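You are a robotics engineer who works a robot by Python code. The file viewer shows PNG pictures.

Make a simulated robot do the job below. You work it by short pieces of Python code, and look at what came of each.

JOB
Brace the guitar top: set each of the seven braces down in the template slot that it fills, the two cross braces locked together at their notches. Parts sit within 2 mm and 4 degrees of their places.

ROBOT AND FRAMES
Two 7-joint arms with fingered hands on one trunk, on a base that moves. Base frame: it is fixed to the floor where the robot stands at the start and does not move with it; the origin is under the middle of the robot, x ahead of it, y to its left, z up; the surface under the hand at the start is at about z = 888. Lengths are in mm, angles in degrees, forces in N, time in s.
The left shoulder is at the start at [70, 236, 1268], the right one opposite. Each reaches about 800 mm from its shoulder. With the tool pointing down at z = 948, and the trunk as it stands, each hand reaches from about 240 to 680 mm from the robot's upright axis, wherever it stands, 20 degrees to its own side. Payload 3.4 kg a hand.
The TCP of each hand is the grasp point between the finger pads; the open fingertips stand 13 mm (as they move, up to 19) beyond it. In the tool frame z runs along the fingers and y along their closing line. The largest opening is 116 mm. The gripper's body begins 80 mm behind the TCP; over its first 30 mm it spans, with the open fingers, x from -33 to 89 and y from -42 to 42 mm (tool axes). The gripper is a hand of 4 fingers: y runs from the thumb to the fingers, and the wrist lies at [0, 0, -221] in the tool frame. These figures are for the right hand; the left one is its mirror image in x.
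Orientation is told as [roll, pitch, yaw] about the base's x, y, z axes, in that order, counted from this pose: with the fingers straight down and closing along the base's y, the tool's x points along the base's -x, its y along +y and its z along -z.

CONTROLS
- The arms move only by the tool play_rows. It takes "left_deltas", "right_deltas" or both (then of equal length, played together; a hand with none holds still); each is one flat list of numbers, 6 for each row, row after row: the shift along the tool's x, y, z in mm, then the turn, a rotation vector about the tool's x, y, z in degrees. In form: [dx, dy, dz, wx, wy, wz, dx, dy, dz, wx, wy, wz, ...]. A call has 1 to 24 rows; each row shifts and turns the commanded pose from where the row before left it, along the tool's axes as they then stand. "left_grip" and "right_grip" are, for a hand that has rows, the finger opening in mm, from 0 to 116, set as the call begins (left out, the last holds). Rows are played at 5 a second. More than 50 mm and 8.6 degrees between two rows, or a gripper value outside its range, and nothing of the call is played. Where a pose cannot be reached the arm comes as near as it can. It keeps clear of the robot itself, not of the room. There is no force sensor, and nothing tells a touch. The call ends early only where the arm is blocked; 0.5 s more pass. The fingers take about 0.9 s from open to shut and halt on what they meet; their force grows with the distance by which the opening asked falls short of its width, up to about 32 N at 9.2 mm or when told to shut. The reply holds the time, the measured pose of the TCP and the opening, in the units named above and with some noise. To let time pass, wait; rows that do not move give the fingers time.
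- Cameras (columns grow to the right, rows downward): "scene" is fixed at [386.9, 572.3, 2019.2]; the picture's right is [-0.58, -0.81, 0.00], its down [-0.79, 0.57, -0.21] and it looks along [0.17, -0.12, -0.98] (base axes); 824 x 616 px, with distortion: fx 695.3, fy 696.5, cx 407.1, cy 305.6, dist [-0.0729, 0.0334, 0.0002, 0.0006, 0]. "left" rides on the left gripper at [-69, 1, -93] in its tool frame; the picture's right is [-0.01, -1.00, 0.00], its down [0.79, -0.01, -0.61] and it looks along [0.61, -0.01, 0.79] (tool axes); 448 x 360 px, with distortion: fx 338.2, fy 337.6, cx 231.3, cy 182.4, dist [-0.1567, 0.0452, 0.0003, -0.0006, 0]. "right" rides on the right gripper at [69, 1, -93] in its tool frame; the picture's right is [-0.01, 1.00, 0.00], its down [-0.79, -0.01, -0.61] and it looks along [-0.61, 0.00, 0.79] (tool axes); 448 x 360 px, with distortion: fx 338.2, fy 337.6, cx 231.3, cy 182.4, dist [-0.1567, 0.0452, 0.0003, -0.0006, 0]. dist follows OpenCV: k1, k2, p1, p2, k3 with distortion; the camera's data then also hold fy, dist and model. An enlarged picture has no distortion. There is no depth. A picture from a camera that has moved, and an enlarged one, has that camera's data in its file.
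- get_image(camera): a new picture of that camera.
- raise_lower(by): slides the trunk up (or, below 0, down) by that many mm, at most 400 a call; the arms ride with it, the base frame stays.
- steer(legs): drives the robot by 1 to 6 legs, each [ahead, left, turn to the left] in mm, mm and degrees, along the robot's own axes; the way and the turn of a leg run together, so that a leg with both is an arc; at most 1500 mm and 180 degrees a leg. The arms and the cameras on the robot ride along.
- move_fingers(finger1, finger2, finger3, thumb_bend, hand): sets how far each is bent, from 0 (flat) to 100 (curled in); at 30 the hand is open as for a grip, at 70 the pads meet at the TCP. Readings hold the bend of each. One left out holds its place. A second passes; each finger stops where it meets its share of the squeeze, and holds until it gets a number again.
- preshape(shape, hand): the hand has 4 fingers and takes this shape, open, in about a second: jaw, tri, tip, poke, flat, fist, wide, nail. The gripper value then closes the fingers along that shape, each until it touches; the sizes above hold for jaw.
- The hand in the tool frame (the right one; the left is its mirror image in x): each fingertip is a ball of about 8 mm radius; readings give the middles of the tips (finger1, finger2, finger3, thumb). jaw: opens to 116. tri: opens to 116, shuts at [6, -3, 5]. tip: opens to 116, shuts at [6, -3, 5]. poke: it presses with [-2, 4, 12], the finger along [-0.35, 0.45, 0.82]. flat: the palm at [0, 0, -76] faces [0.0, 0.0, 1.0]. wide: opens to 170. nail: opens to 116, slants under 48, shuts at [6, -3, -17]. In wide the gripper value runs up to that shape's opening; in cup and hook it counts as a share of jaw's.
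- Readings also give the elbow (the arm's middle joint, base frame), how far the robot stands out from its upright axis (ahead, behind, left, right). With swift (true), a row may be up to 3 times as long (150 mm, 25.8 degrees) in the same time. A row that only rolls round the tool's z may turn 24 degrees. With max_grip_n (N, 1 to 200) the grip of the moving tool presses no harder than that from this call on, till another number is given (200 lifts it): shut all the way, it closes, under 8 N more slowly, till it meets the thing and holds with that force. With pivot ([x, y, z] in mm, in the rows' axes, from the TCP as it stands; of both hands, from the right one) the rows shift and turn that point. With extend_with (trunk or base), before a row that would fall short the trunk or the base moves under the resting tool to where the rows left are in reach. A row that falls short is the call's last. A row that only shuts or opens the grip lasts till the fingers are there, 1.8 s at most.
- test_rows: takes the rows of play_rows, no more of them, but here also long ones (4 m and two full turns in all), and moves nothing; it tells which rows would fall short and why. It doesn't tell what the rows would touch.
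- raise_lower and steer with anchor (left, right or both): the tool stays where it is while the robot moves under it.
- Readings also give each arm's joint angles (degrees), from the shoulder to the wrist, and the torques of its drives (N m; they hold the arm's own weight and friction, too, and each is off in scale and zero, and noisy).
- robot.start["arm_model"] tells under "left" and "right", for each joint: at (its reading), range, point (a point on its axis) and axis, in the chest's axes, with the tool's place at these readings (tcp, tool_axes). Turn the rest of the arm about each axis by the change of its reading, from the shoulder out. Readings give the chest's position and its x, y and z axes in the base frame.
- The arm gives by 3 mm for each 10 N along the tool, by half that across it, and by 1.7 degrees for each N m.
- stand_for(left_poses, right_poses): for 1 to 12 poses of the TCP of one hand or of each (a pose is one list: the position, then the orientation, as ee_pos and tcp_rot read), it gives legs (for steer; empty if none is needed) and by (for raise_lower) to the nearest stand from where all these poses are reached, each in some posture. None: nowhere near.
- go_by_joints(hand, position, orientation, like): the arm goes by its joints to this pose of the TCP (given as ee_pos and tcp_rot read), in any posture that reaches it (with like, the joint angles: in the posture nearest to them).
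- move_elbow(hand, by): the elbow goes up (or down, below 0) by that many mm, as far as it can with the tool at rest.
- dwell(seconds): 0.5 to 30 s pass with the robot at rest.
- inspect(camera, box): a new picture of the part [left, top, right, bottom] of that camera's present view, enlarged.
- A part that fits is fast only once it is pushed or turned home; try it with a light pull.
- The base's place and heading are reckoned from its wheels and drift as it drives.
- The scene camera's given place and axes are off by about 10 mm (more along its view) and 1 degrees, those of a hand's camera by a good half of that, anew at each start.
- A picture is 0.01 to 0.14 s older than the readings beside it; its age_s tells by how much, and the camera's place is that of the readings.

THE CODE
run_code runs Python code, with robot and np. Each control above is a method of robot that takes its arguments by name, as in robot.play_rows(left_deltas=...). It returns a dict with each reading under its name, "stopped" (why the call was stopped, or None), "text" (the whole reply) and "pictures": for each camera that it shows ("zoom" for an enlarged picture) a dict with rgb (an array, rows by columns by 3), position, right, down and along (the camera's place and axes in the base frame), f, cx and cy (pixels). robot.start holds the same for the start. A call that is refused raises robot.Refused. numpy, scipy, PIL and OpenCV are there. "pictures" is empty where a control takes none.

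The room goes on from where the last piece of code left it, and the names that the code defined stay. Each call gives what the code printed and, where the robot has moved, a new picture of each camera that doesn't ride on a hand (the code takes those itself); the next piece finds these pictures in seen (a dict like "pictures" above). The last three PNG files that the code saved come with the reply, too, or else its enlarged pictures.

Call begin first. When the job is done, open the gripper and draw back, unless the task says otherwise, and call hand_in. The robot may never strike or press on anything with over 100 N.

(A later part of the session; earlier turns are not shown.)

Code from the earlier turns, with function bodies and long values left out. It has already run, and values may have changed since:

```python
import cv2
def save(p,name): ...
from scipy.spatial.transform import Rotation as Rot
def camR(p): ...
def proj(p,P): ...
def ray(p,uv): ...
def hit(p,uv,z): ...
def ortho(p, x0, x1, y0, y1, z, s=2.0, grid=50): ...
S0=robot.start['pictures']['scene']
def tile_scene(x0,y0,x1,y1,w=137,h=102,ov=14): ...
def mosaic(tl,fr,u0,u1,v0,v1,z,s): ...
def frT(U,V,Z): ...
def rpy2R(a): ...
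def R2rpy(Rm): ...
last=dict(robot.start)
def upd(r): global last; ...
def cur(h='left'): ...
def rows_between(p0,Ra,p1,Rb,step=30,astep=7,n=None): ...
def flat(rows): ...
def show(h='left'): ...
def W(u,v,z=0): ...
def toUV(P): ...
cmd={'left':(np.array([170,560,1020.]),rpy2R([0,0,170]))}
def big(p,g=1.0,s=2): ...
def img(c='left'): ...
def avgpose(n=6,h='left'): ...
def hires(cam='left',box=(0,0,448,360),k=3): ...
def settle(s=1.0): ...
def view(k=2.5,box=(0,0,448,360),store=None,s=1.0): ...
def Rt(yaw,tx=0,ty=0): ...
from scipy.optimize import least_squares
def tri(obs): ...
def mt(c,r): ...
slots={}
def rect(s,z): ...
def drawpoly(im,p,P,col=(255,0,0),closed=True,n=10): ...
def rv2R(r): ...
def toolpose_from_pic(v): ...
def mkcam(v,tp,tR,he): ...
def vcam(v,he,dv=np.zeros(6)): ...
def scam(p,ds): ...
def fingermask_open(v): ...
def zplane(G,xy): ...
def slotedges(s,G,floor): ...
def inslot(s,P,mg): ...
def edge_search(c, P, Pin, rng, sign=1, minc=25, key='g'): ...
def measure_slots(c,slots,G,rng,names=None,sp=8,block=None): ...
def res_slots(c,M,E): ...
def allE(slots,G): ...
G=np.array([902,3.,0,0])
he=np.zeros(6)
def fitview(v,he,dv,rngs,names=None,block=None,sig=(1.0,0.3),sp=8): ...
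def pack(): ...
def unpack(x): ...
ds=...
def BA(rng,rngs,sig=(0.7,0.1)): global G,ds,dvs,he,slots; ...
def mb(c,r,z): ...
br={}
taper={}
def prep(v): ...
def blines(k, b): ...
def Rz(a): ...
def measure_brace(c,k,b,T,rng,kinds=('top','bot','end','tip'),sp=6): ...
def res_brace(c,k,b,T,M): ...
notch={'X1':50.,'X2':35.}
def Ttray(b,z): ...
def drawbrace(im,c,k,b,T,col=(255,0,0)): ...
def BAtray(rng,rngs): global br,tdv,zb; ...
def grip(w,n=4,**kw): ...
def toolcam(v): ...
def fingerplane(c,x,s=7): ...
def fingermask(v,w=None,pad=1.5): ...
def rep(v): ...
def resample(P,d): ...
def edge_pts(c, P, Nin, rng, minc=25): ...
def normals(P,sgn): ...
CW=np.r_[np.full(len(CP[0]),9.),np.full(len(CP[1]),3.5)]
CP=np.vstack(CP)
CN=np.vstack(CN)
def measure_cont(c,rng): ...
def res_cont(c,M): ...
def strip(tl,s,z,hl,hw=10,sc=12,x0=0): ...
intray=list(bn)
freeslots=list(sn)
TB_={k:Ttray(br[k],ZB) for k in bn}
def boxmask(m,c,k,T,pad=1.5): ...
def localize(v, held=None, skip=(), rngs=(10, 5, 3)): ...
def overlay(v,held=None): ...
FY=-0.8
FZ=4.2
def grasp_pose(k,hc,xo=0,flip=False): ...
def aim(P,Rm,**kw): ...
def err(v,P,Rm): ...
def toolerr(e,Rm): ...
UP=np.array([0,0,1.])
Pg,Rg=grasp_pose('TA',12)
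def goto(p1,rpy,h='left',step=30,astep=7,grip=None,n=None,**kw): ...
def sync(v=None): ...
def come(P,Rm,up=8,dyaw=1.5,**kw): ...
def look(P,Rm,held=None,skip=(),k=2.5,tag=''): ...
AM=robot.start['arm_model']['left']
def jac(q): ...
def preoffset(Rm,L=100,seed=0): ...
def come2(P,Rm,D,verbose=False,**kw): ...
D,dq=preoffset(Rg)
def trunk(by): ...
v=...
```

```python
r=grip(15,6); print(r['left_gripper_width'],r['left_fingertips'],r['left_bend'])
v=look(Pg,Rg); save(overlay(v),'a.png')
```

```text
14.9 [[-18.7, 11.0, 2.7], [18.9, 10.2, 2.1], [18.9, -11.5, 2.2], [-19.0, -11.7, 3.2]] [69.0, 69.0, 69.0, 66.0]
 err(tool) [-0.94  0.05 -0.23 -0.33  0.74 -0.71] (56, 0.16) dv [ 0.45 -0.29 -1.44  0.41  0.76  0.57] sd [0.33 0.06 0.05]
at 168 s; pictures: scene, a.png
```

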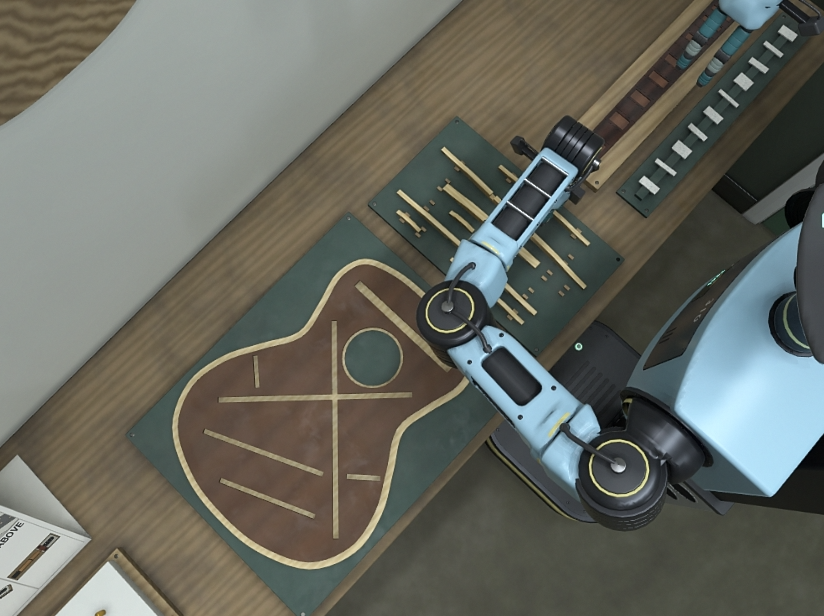

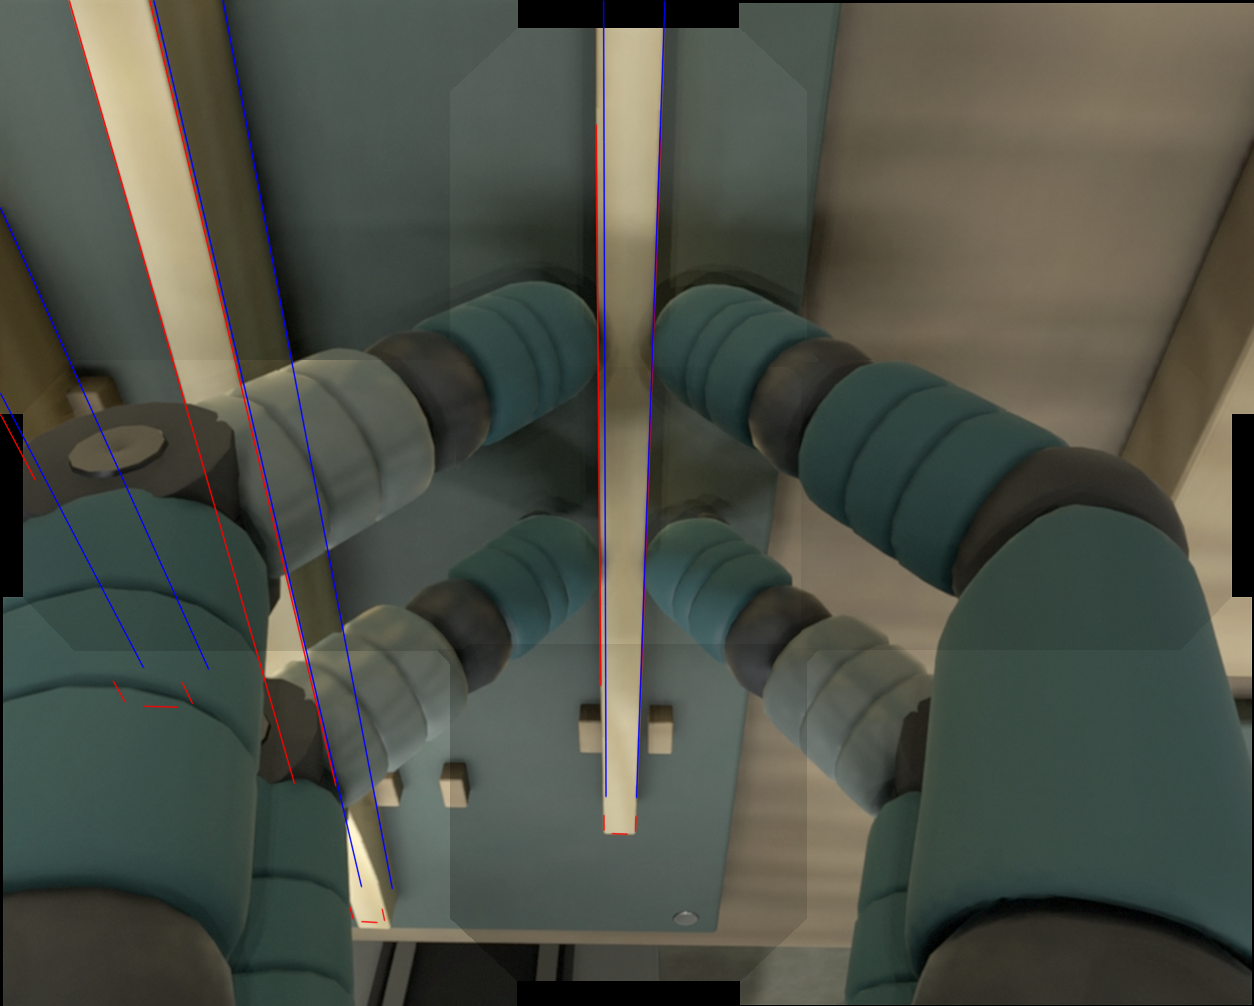

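```python
for w in (22,30,15):
    r=grip(w,6); print(w,r['left_gripper_width'],r['left_fingertips'],r['left_bend'])
v=look(Pg,Rg,skip=('TA',)); save(overlay(v),'a.png')
```

```text
22 21.4 [[-18.8, 19.2, 5.4], [18.8, 18.4, 3.6], [18.6, -19.2, 3.8], [-19.2, -19.1, 4.2]] [63.0, 63.0, 63.0, 63.0]
30 29.3 [[-19.5, 23.8, 4.4], [19.3, 23.1, 5.5], [19.0, -23.1, 4.4], [-19.4, -23.0, 4.8]] [60.0, 60.0, 60.0, 60.0]
15 15.0 [[-19.0, 15.1, 5.0], [18.7, 16.1, 4.8], [19.5, -15.4, 4.0], [-19.7, -15.6, 5.4]] [65.0, 65.0, 65.0, 65.0]
 err(tool) [-1.49 -0.42 -1.66  0.06  0.02  0.02] (30, 0.15) dv [ 1.07 -0.64 -0.01  0.15 -0.02 -0.16] sd [0.59 0.07 0.24]
at 174 s; pictures: scene, a.png
```

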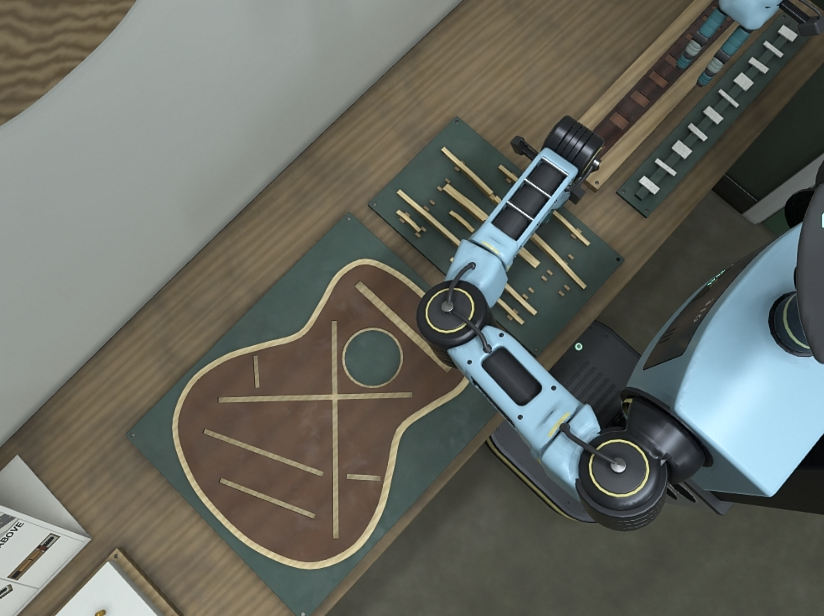

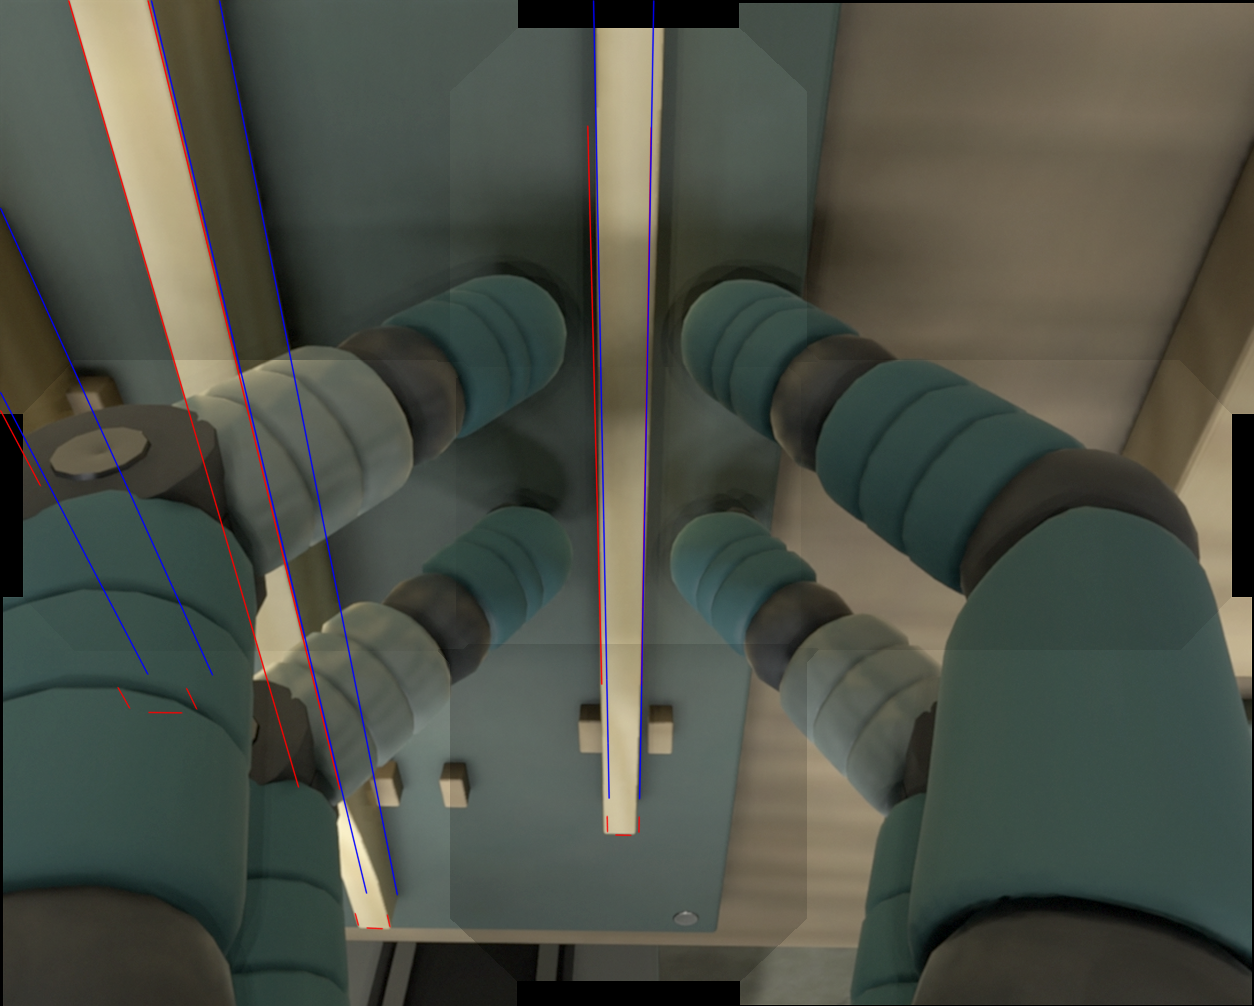

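```python
cmd['left']=(Pg+UP*1.0,Rg)
trunk(-3); v0=view(); 
r=grip(0,8,max_grip_n=14); print(r['left_gripper_width'],r['left_fingertips'],r['left_bend'],r['left_ee_pos'])
v=view(); print(last['left_gripper_width'],last['left_fingertips'])
save(np.hstack([v0['rgb'][150:900,350:900],v['rgb'][150:900,350:900]]),'a.png')
```

```text
2.4 [[-19.4, 9.2, 5.0], [18.9, 9.4, 4.1], [18.5, -7.5, 4.3], [-19.5, -8.1, 4.0]] [69.0, 69.0, 70.0, 70.0] [598.5, 149.0, 903.6]
2.4 [[-19.4, 9.2, 5.0], [18.9, 9.4, 4.1], [18.5, -7.5, 4.3], [-19.5, -8.1, 4.0]]
at 179 s; pictures: scene, a.png
```

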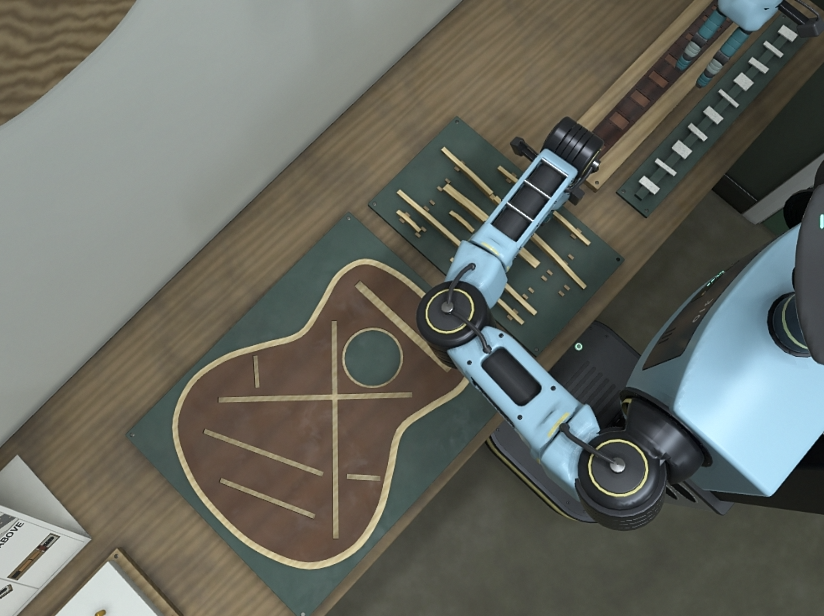

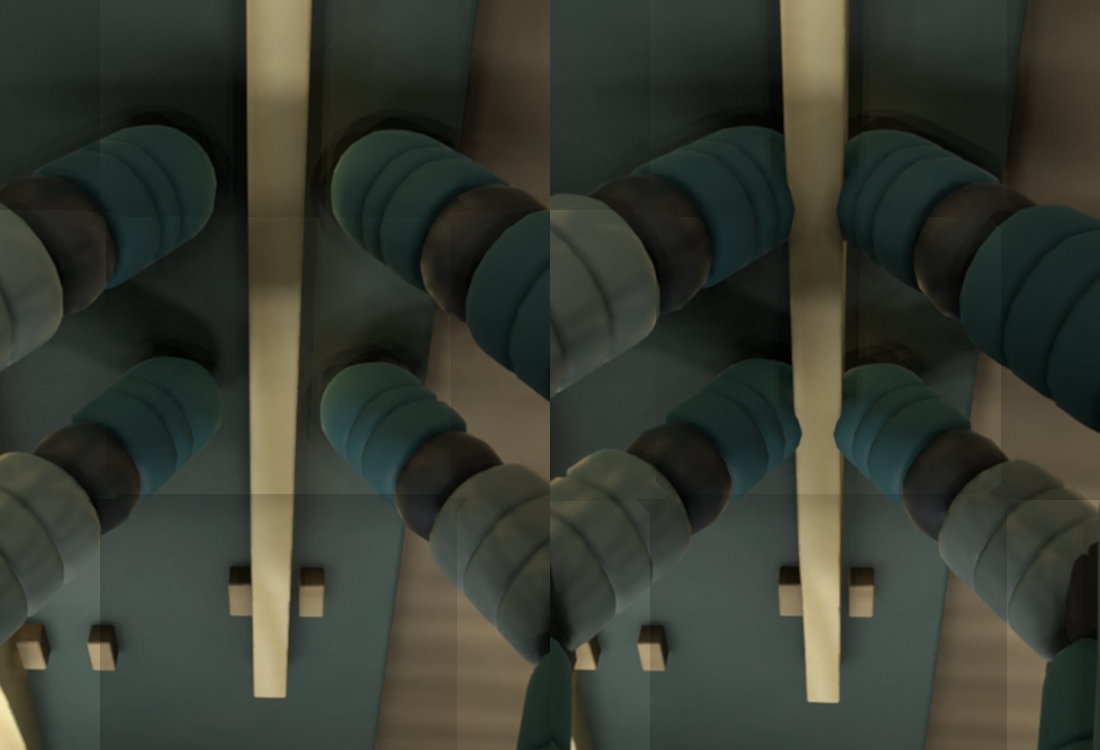

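```python
def held_default(hc,xo=0,flip=False):
    Rm=np.diag([1.,-1,-1]) if flip else np.diag([-1.,1,-1]); return Rm,np.array([0,FY,FZ])-Rm@np.array([xo,0,hc])
def Tmul(A,B): return A[0]@B[0],A[0]@B[1]+A[1]
def Tinv(A): return A[0].T,-A[0].T@A[1]
def Tpert(T,d): return T[0]@rv2R(d[3:]),T[1]+T[0]@d[:3]
def fit_held(v,k,T0,sig=(3,1.5,1.0,1.5,0.7,1.0),rngs=(14,7,3),extra=None):
    prep(v); c=toolcam(v); c['mask']=fingermask(v,pad=0.5); d=np.zeros(6)
    for rng in rngs:
        M=measure_brace(c,k,br[k],Tpert(T0,d),rng,kinds=('top','end','tip'),sp=2)
        s=least_squares(lambda d:np.r_[res_brace(c,k,br[k],Tpert(T0,d),M)/0.5,d/np.array(sig)],d,loss='cauchy',f_scale=max(1.5,rng/2)); d=s.x
    print('held d',d.round(2),'sd',np.sqrt(np.diag(np.linalg.inv(s.jac.T@s.jac))).round(2),[(m[0],len(m[1])) for m in M],np.median(np.abs(s.fun[:-6])).round(2)*0.5)
    return Tpert(T0,d)
trunk(19.6+3); print(last['left_gripper_width'],last['left_fingertips'],last['trunk travel left (down, up)'])
intray.remove('TA'); TB_.pop('TA')
v=view(); Th=fit_held(v,'TA',held_default(9.6)); localize(v,('TA',Th)); save(overlay(v,('TA',Th)),'a.png'); print(Th, v['P'])
```

```text
2.5 [[-19.4, 9.2, 5.0], [18.9, 9.4, 4.1], [18.5, -7.5, 4.3], [-19.5, -8.1, 4.0]] [-784.0, 156.0]
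held d [-1.85  0.66 -1.35 -0.58  0.66  0.63] sd [1.49 0.19 0.72 0.65 0.74 0.07] [(('top', -1), 20), (('end', -1), 3), (('tip', -1, -1), 3), (('top', 1), 20), (('tip', 1, -1), 3)] 0.22
(array([[-0.99987487,  0.01098798, -0.01138031],
       [ 0.01087194,  0.99988879,  0.01020819],
       [ 0.01149121,  0.01008318, -0.99988313]]), array([ 1.84528707, -0.13921882, 15.15393539])) [599.98699344 149.96538445 926.19255505]
at 181 s; pictures: scene, a.png
```

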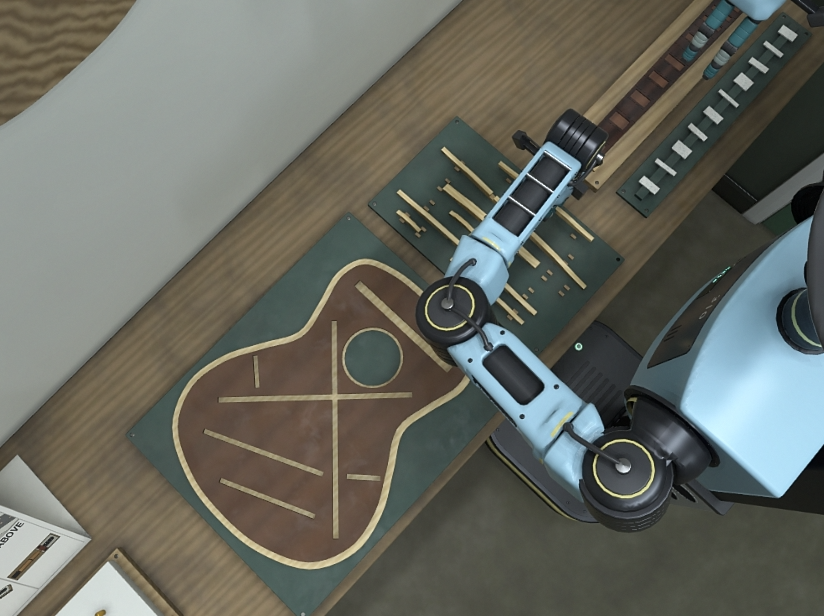

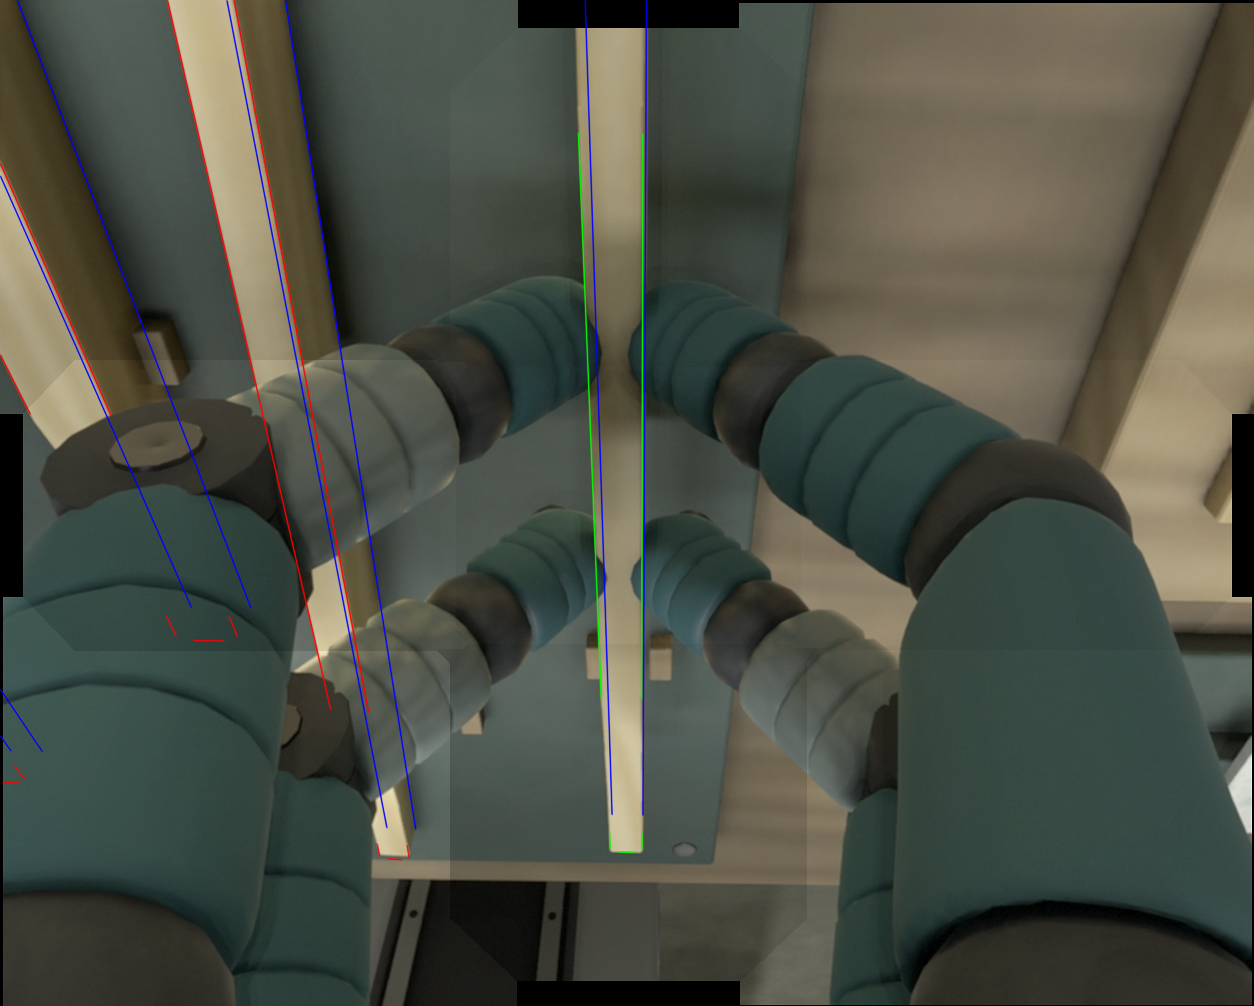

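```python
sync(v); goto(v['P']+UP*60,v['R'],step=12)
goto([590,450,985],[0,0,11],step=20); sync(); goto([560,720,975],[0,0,35.5],step=20); sync(); show()
# right camera pose
Cr=np.array([69,1,-93.]); 
def right_pose(camP,target):
    a=(target-camP)/np.linalg.norm(target-camP); rgt=np.cross(UP,a); rgt/=np.linalg.norm(rgt); dn=np.cross(a,rgt)
    Rct=np.array([[0,1,0],[-0.7946,0,-0.6071],[-0.6071,0,0.7946]]).T
    Rm=np.array([rgt,dn,a]).T@Rct.T; return camP-Rm@Cr,Rm
Pr,Rr=right_pose(W(600,-230,1430),W(640,540,905)); print(Pr,R2rpy(Rr))
cmd['right']=cur('right'); rows=rows_between(*cmd['right'],Pr,Rr); print(len(rows),robot.test_rows(right_deltas=flat(rows))['text'])
```

```text
left [560.4, 721.3, 974.2] [-0.3, -0.3, 35.5] w 1.7 j [64.4, 78.4, -73.7, 87.4, -94.6, 80.5, -56.7] elbow [258.7, 683.5, 1247.0] t 190.7
[ 620.61749513  -17.28894678 1363.48279987] [ -0.         -18.36805572  98.02626892]
13 every row is in reach
right fingertips at the last pose, as now bent (base frame): [[556.0, -43.0, 1352.0], [551.0, -8.0, 1364.0], [682.0, 11.0, 1364.0], [687.0, -25.0, 1352.0]]
at 191 s; pictures: scene
```

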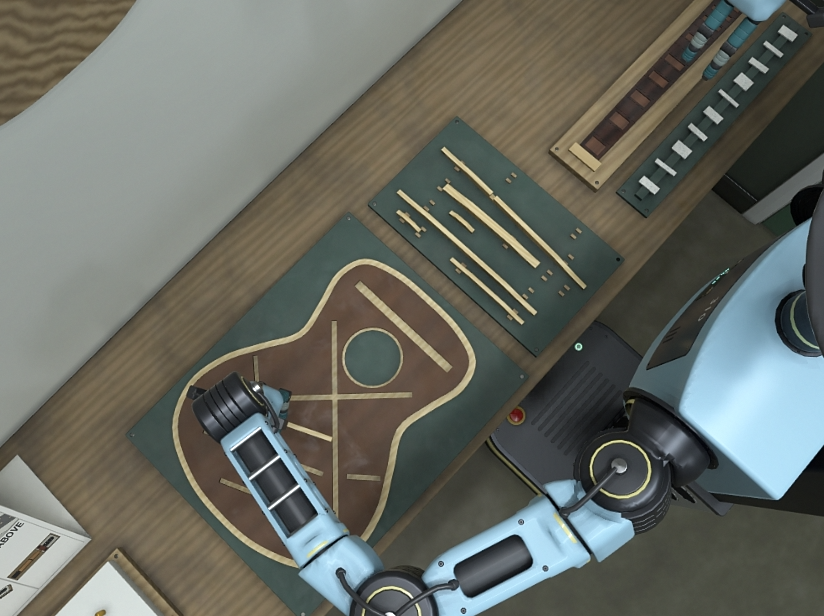

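```python
goto(Pr,Rr,h='right'); show('right'); settle()
def zoom_at(cam,P,k=6,base=None):
    p=base if base is not None else img(cam)
    Wd,H=(824,616) if cam=='scene' else (448,360); w,h=int(np.ceil(Wd/k)),int(np.ceil(H/k))
    u,v_=proj(p,P); a=int(np.clip(u-w/2,0,Wd-w)); b=int(np.clip(v_-h/2,0,H-h))
    z=robot.inspect(camera=cam,box=[a,b,a+w,b+h])['pictures']['zoom']; prep(z); z['mask']=np.ones(z['g'].shape,np.uint8); return z
Rb=img('right'); save(big(Rb),'a.png')
z=zoom_at('right',np.array([560,720,960.]),4,Rb); save(big(z),'b.png')
```

```text
right [619.4, -18.6, 1362.6] [-0.3, -18.2, 97.9] w 116.2 j [125.7, 63.1, -78.0, 96.9, -50.3, 115.3, 55.5] elbow [480.6, -258.2, 1365.9] t 194.7
at 196 s; pictures: scene, a.png, b.png
```

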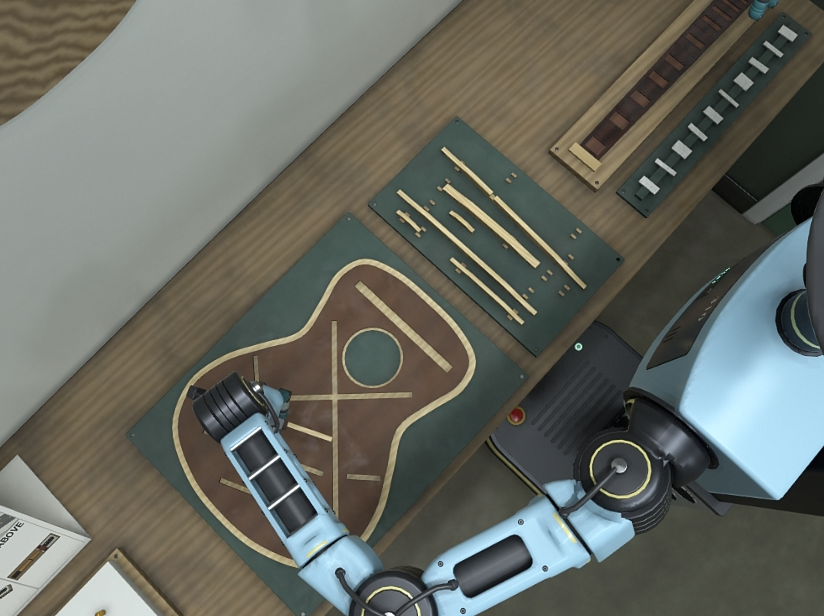

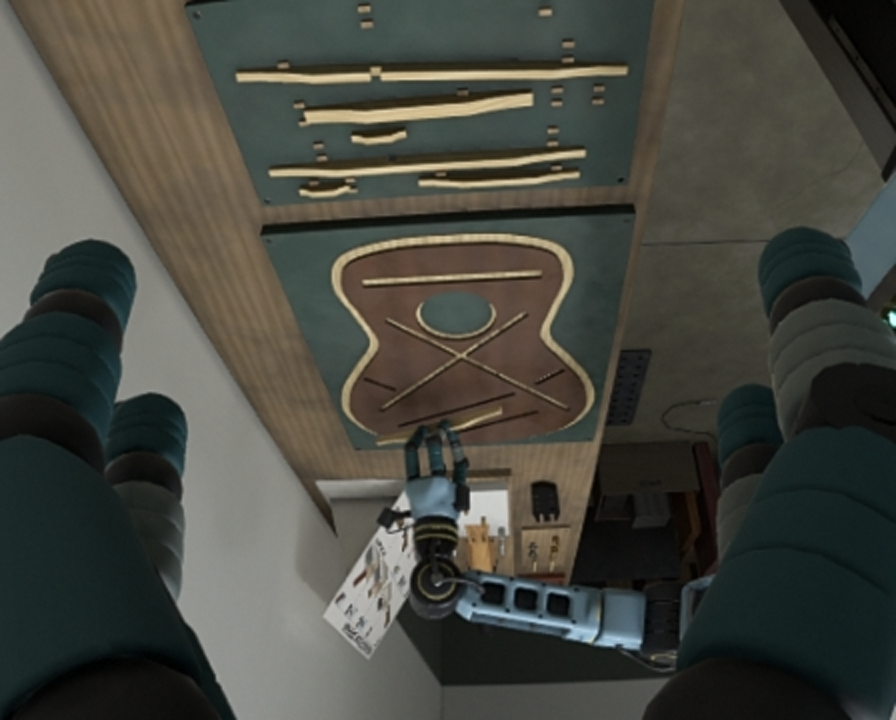

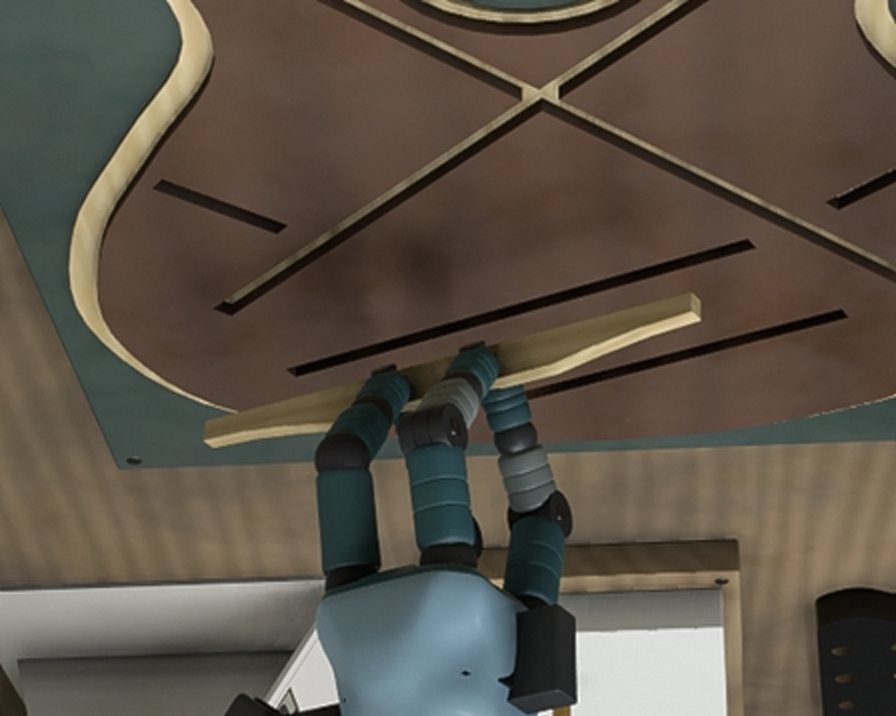

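```python
def capsule(m,c,A,B,ra,rb):
    n=int(np.linalg.norm(B-A)/(0.4*min(ra,rb)))+2
    for u in np.linspace(0,1,n):
        P=A*(1-u)+B*u; d=(P-c['position'])@c['along']
        if d<20: continue
        uv=proj(c,P)
        if np.abs(uv).max()<2e4: cv2.circle(m,(int(uv[0]),int(uv[1])),int((ra*(1-u)+rb*u)*c['f']/d*np.linalg.norm(P-c['position'])/d)+1,0,-1)
def armmask(c,P,Rm,tips,elbow):
    m=np.ones(c['rgb'].shape[:2],np.uint8); w=lambda q: P+Rm@np.array(q,float)
    for t in tips:
        x=19*np.sign(t[0]); s=np.sign(t[1]); y=abs(t[1])
        ch=[(y,5,10),(y,-15,11),(y-4,-45,14),(42,-80,16)] if y>40 else [(y,4,10),(y+10,-11,11),(y+27,-33,14),(40,-78,16)]
        for a,b in zip(ch[:-1],ch[1:]): capsule(m,c,w([x,s*a[0],a[1]]),w([x,s*b[0],b[1]]),a[2],b[2])
    capsule(m,c,w([0,0,-100]),w([0,0,-221]),52,52); capsule(m,c,w([-72,0,-100]),w([-30,0,-140]),24,14)
    capsule(m,c,w([0,0,-221]),np.array(elbow),54,58); capsule(m,c,np.array(elbow),np.array(last['chest position'])+W(67,234),65,65)
    return m
def measure_dark(c,rng,names,sp=6):
    M=[]
    for k in names:
        s=slots[k]; top=slotedges(s,G,False)
        for e in range(4):
            A,B=top[e],top[(e+1)%4]; Ln=np.linalg.norm(B-A); t=(B-A)/Ln; nin=np.array([-t[1],t[0],0]); d=c['position']-A; sl=(d@nin)/d[2]
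            width=s[3] if e%2 else s[4]
            if not(sl*G[1]>2.5 or -sl*G[1]>width+0.3): continue
            ts=np.linspace(0.3,0.7,3) if e%2 else np.linspace(7/Ln,1-7/Ln,max(3,int(Ln/sp))); P=A+(B-A)*ts[:,None]
            if k in('X1','X2'): P=P[~inslot(slots['X2' if k=='X1' else 'X1'],P,12)]
            if len(P)<2: continue
            uv=edge_search(c,P,P-nin,rng,minc=15); uv=uv[~np.isnan(uv[:,0])]
            if len(uv): M.append((k,e,False,np.c_[(uv[:,0]-c['cx'])/c['f'],(uv[:,1]-c['cy'])/c['f'],np.ones(len(uv))]))
    return M
def measure_cont(c,rng,far=330):
    P=CP.copy(); d=c['position']-P; dn=(d*CN).sum(1); wall=dn>0; P[wall,2]-=G[1]
    ok=(wall&((CW>5)|(dn/d[:,2]<0.9)))|(~wall&(-dn/d[:,2]*G[1]<CW-2.0-(far>400)*1.5)); ok&=np.linalg.norm(d,axis=1)<far
    P=P[ok];N=CN[ok]
    if not len(P): return np.zeros((0,3)),np.zeros((0,3)),np.zeros((0,3))
    uv=edge_pts(c,P,N,rng); k=~np.isnan(uv[:,0]); uv=uv[k]
    return P[k],np.c_[-N[k,1],N[k,0],np.zeros(k.sum())],np.c_[(uv[:,0]-c['cx'])/c['f'],(uv[:,1]-c['cy'])/c['f'],np.ones(len(uv))]
def rcam(z,d):
    q=dict(z); Rw=camR(z).T; q['position']=z['position']+Rw@d[:3]; q['right'],q['down'],q['along']=(Rw@rv2R(d[3:])).T; return q
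def loc_right(zs,d0,sig,rngs,maskfun=None,skip=()):
    d=d0.copy(); E=allE(slots,G); ks=[k for k in TB_ if k not in skip]
    for rng in rngs:
        A=[]
        for z in zs:
            c=rcam(z,d); m=maskfun(c) if maskfun else np.ones(z['g'].shape,np.uint8); c['mask']=m
            Mb={k:measure_brace(c,k,br[k],TB_[k],min(rng,5),kinds=('top','end'),sp=6) for k in ks} if rng<=6 else {}
            m=m.copy()
            for k in ks: boxmask(m,c,k,TB_[k],0.5)
            c['mask']=m
            A.append((z,measure_dark(c,rng,freeslots),measure_cont(c,rng,2000),Mb))
        def f(x):
            o=[(x-d0)/np.array(sig)]
            for z,Ms,Mc,Mb in A:
                c=rcam(z,x); o+=[res_slots(c,Ms,E)/0.5,res_cont(c,Mc)/0.5]+[res_brace(c,k,br[k],TB_[k],M)/0.5 for k,M in Mb.items()]
            return np.concatenate(o)
        s=least_squares(f,d,loss='cauchy',f_scale=max(1.2,rng/2)); d=s.x
    return d,(len(s.fun)-6,round(float(np.median(np.abs(s.fun[6:])))*0.5,2))
Pl,Rl=cur()
mf=lambda c: armmask(c,Pl,Rl,last['left_fingertips'],last['left_elbow'])
zr=[zoom_at('right',W(u,v_,905),4,Rb) for u,v_ in((550,420),(730,420),(550,680),(730,680),(560,170),(730,170))]
zw=zoom_at('right',W(640,500,905),2,Rb)
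dR,q=loc_right([zw],np.zeros(6),(6,6,6,.7,.7,.7),(14,9,5),mf); print(dR.round(2),q)
dR,q=loc_right(zr,dR,(6,6,6,.7,.7,.7),(8,5,3,3),mf); print(dR.round(2),q)
def ovl(c,held=None,g=0.75,s=2):
    c=dict(c); im=cv2.resize((255*(c['rgb']/255.)**g).astype(np.uint8),None,fx=s,fy=s,interpolation=cv2.INTER_CUBIC)
    c['f']*=s; c['cx']=(c['cx']+.5)*s-.5; c['cy']=(c['cy']+.5)*s-.5
    for k in freeslots: drawpoly(im,c,slotedges(slots[k],G,False),(0,255,255))
    for k,T in TB_.items(): drawbrace(im,c,k,br[k],T)
    if held: drawbrace(im,c,held[0],br[held[0]],held[1],(0,255,0))
    return im
save(np.vstack([np.hstack([ovl(rcam(z,dR),s=1.5)[:530,:660] for z in zr[i::2]]) for i in(0,1)]),'a.png')
```

```text
[  6.56  -4.84 -11.82  -0.15  -0.22   0.52] (586, 0.07)
[  6.46  -3.83 -11.06  -0.05  -0.23   0.52] (1385, 0.11)
at 196 s; pictures: a.png
```

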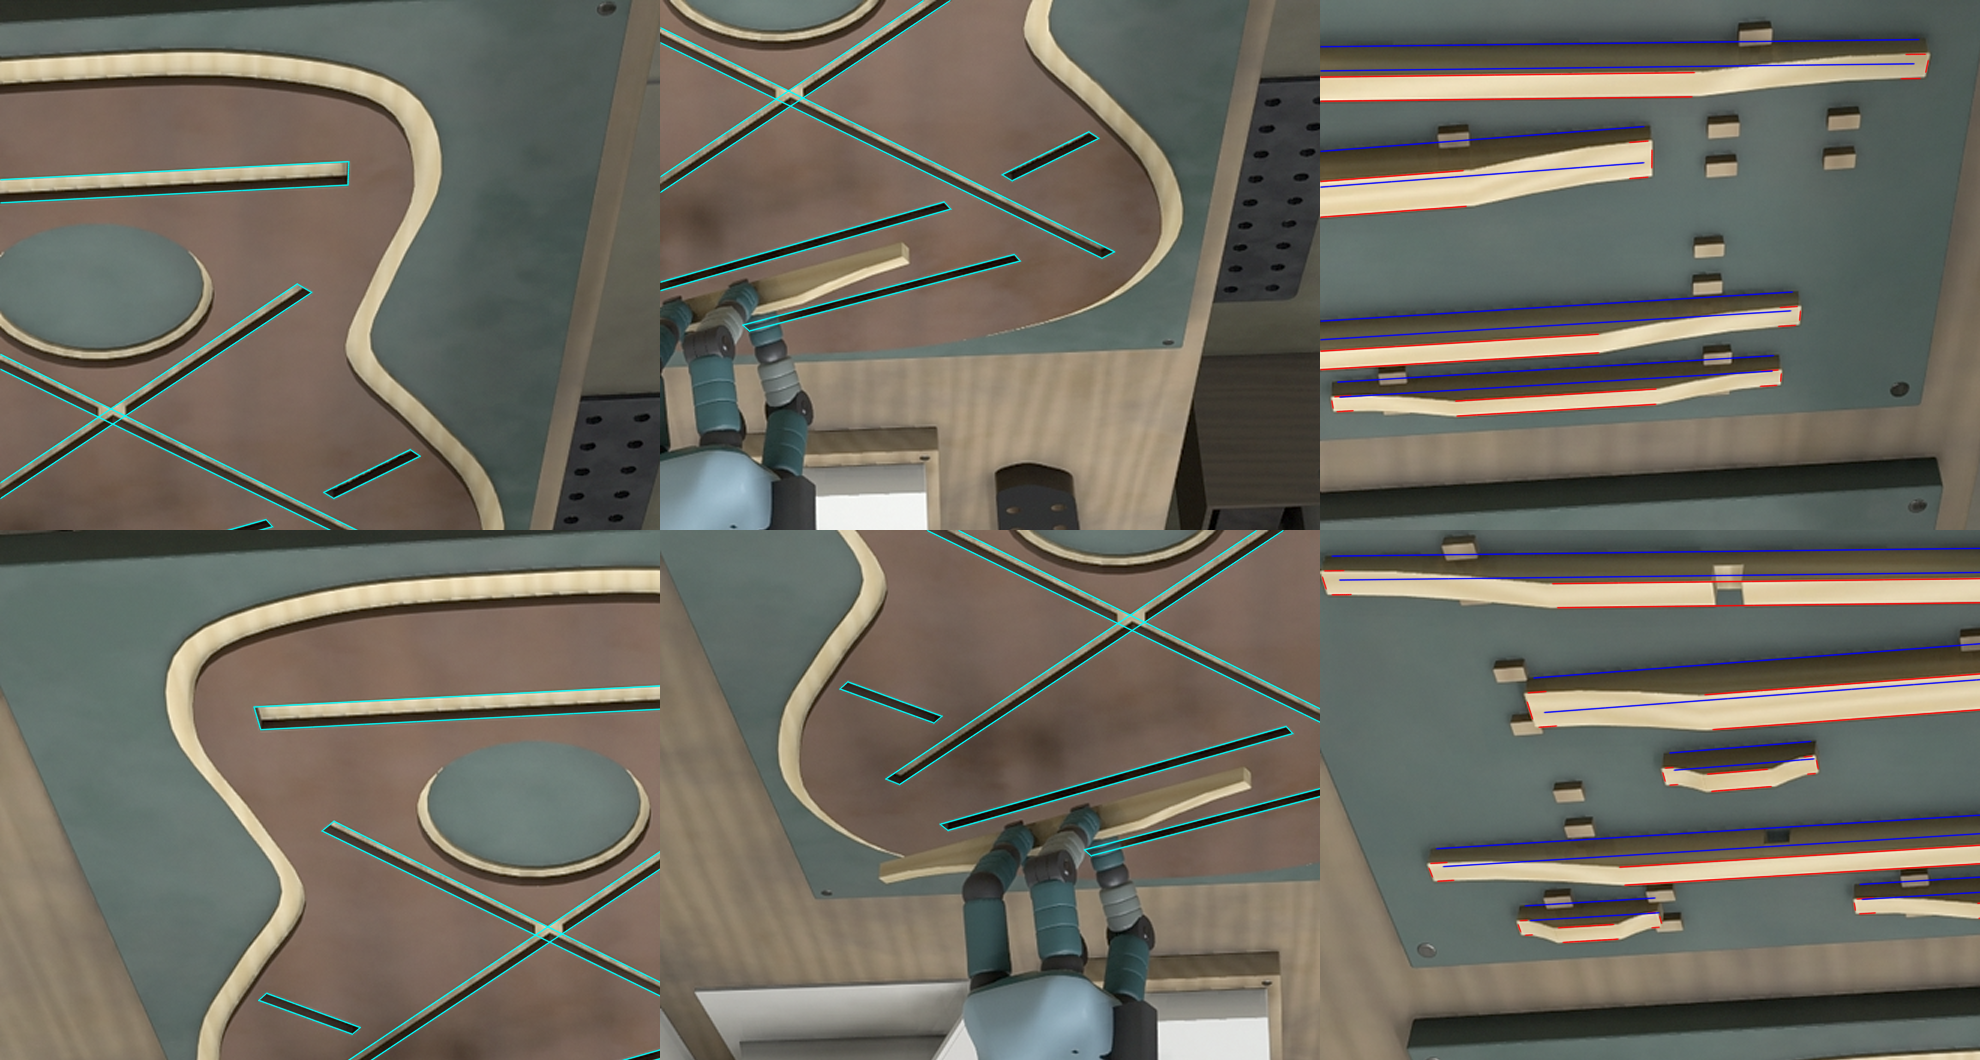

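```python
def blines(k,b):
    L,w,h,e=b[3:7]; x=L/2-taper[k]-2; o={}
    for j in(-1,1):
        o['top',j]=(np.array([-x,j*w/2,h]),np.array([x,j*w/2,h]),np.array([0,-j,0.]))
        o['bot',j]=(np.array([-L/2+2,j*w/2,0]),np.array([L/2-2,j*w/2,0]),np.array([0,0,1.]))
        o['end',j]=(np.array([j*L/2,-w*0.25,e]),np.array([j*L/2,w*0.25,e]),np.array([-j,0,0.]))
        for i in(-1,1):
            ll=min(6,taper[k]*0.2)
            o['tip',j,i]=(np.array([i*(L/2-1.2),j*w/2,e]),np.array([i*(L/2-1.2-ll),j*w/2,e]),np.array([0,-j,0.]))
    return o
def measure_bot(c,k,T,rng):
    b=br[k]; Rb,pb=T; cl=Rb.T@(c['position']-pb); j=int(np.sign(cl[1])); A,B,nin=blines(k,b)['bot',j]
    P=A+(B-A)*np.linspace(0,1,int(b[3]/3))[:,None]
    if k=='X2': P=P[np.abs(P[:,0]-notch[k])>8]
    P=P@Rb.T+pb; P=P[P[:,2]>G[0]+0.2]
    if len(P)<2: return []
    uv=edge_search(c,P,P+Rb@nin,rng,minc=10); uv=uv[~np.isnan(uv[:,0])]
    return [(('bot',j),np.c_[(uv[:,0]-c['cx'])/c['f'],(uv[:,1]-c['cy'])/c['f'],np.ones(len(uv))])] if len(uv) else []
def slotT(sk,flip=False):
    s=slots[sk]; return Rz(s[2]+180*flip),np.array([s[0],s[1],float(zplane(G,s[:2]))])   # origin at the rim level
def report(k,Tw,Ts,tag=''):
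    Tr=Tmul(Tinv(Ts),Tw); L_=br[k][3]; a=Tr[0]@[-L_/2,0,0]+Tr[1]-[-L_/2,0,0]; b=Tr[0]@[L_/2,0,0]+Tr[1]-[L_/2,0,0]
    rv=Rot.from_matrix(Tr[0]).as_rotvec(degrees=True)
    print(tag,'x %.2f | y ends %.2f %.2f | z over rim ends %.2f %.2f | roll %.2f pitch %.2f yaw %.2f'%((a[0]+b[0])/2,a[1],b[1],a[2],b[2],*rv)); return a,b,rv
def observe(k,Th,Ts=None,sig=(2,1,1.5,2,1,1),rngs=(10,5,3),pic=True,verbose=False,tag='',left=True):
    global dR,OB
    v=view(); localize(v,(k,Th),skip=(k,)); sync(v); Tt=(v['R'],v['P']); Tw=Tmul(Tt,Th); L_=br[k][3]
    xs=[0] if L_<80 else ([-L_/2+30,L_/2-30] if L_<250 else [-L_/2+35,0,L_/2-35])
    pts=[Tw[0]@[x,0,8]+Tw[1] for x in xs]
    S1=scam(S0,ds); zs=[scam(zoom_at('scene',P,6,S1),ds) for P in pts]
    Rb=rcam(img('right'),dR); zr=[zoom_at('right',P,6,Rb) for P in pts]; zw=[zoom_at('right',W(640,v_,905),3,Rb) for v_ in(420,600)]
    def mf(c):
        m=armmask(c,v['P'],v['R'],v['tips'],last['left_elbow']); boxmask(m,c,k,Tw,3); return m
    d,q=loc_right(zr+zw,dR,(1.2,1.2,1.2,.12,.12,.12),(6,3,2),mf,skip=(k,))
    zr=[rcam(z,d) for z in zr]
    for c in zs+zr: c['mask']=armmask(c,v['P'],v['R'],v['tips'],last['left_elbow'])
    for c in zr:
        for kk in TB_:
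            if kk!=k: boxmask(c['mask'],c,kk,TB_[kk],0.3)
    cl=vcam(v,he,v['dv']); cl['mask']=fingermask(v,pad=0.5)
    d=np.zeros(6)
    for rng in rngs:
        T=Tpert(Tw,d); A=[(cl,measure_brace(cl,k,br[k],T,rng*1.3,kinds=('top','end','tip'),sp=2),0.6)]
        A+=[(c,measure_brace(c,k,br[k],T,rng,kinds=('top','end','tip'),sp=2),0.4) for c in zs]
        A+=[(c,measure_brace(c,k,br[k],T,max(2,rng*0.6),kinds=('top','end','tip'),sp=3)+measure_bot(c,k,T,max(2,rng*0.6)),0.5) for c in zr]
        wt=lambda M: np.concatenate([np.full(len(n),2.0 if key[0]=='end' else 1.0) for key,n in M]) if M else np.zeros(0)
        s=least_squares(lambda d:np.concatenate([res_brace(c,k,br[k],Tpert(Tw,d),M)*wt(M)/sg for c,M,sg in A]+[d/np.array(sig)]),d,loss='cauchy',f_scale=max(1.5,rng/1.5)); d=s.x
    Tw=Tpert(Tw,d); Th=Tmul(Tinv(Tt),Tw)
    print(tag,'left',v['q'],v['sd'][:3].round(2),'right',q,'| moved in hand',d.round(2),'sd',np.sqrt(np.diag(np.linalg.inv(s.jac.T@s.jac))).round(2),'w',last['left_gripper_width'])
    if verbose:
        for c,M,sg in A: print('   ',[(m[0],len(m[1]),round(float(np.median(res_brace(c,k,br[k],Tw,[m]))),2)) for m in M])
    rep=report(k,Tw,Ts,'   ') if Ts is not None else None
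    OB=dict(v=v,zs=zs,zr=zr,Tw=Tw,Th=Th,rep=rep)
    if pic:
        save(overlay(v,(k,Th)),'a.png')
        save(np.hstack([ovl(c,(k,Tw),s=1)[:606,:810] for c in zs]),'b.png')
        save(np.hstack([ovl(c,(k,Tw),s=2)[::-1,::-1][:700,:880] for c in zr]),'c.png')
    return Th
Ts=slotT('TA')
Th=observe('TA',Th,Ts,verbose=True); print(Th)
```

```text
left (93, 0.09) [0.04 0.05 0.04] right (1384, 0.15) | moved in hand [ 1.69 -0.4   0.25 -0.32  0.47 -0.22] sd [0.03 0.11 0.05 0.42 0.03 0.03] w 1.7
    [(('top', -1), 25, 0.27), (('end', -1), 3, 0.06), (('tip', -1, -1), 3, -0.01), (('top', 1), 25, -0.05), (('tip', 1, -1), 3, -0.09)]
    [(('end', -1), 3, -0.05), (('tip', -1, -1), 3, -0.09), (('tip', 1, -1), 3, 0.25)]
    []
    [(('top', -1), 4, 0.11), (('end', -1), 3, -0.22), (('tip', -1, -1), 3, -0.17), (('top', 1), 4, -0.6), (('tip', 1, -1), 3, -0.67), (('bot', -1), 24, -0.01)]
    [(('top', -1), 4, 0.0), (('tip', -1, 1), 3, 0.03), (('top', 1), 4, -0.75), (('end', 1), 3, 0.45), (('tip', 1, 1), 3, 0.32), (('bot', -1), 24, 0.23)]
    x -2.97 | y ends -57.31 -56.07 | z over rim ends 53.81 51.01 | roll -1.09 pitch 0.78 yaw 0.35
(array([[-0.99978345,  0.00729612, -0.01948878],
       [ 0.00698696,  0.99984942,  0.01588469],
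       [ 0.01960174,  0.01574508, -0.99968388]]), array([ 0.1455672 , -0.51952909, 14.9220681 ]))
at 197 s; pictures: scene, a.png, b.png, c.png
```

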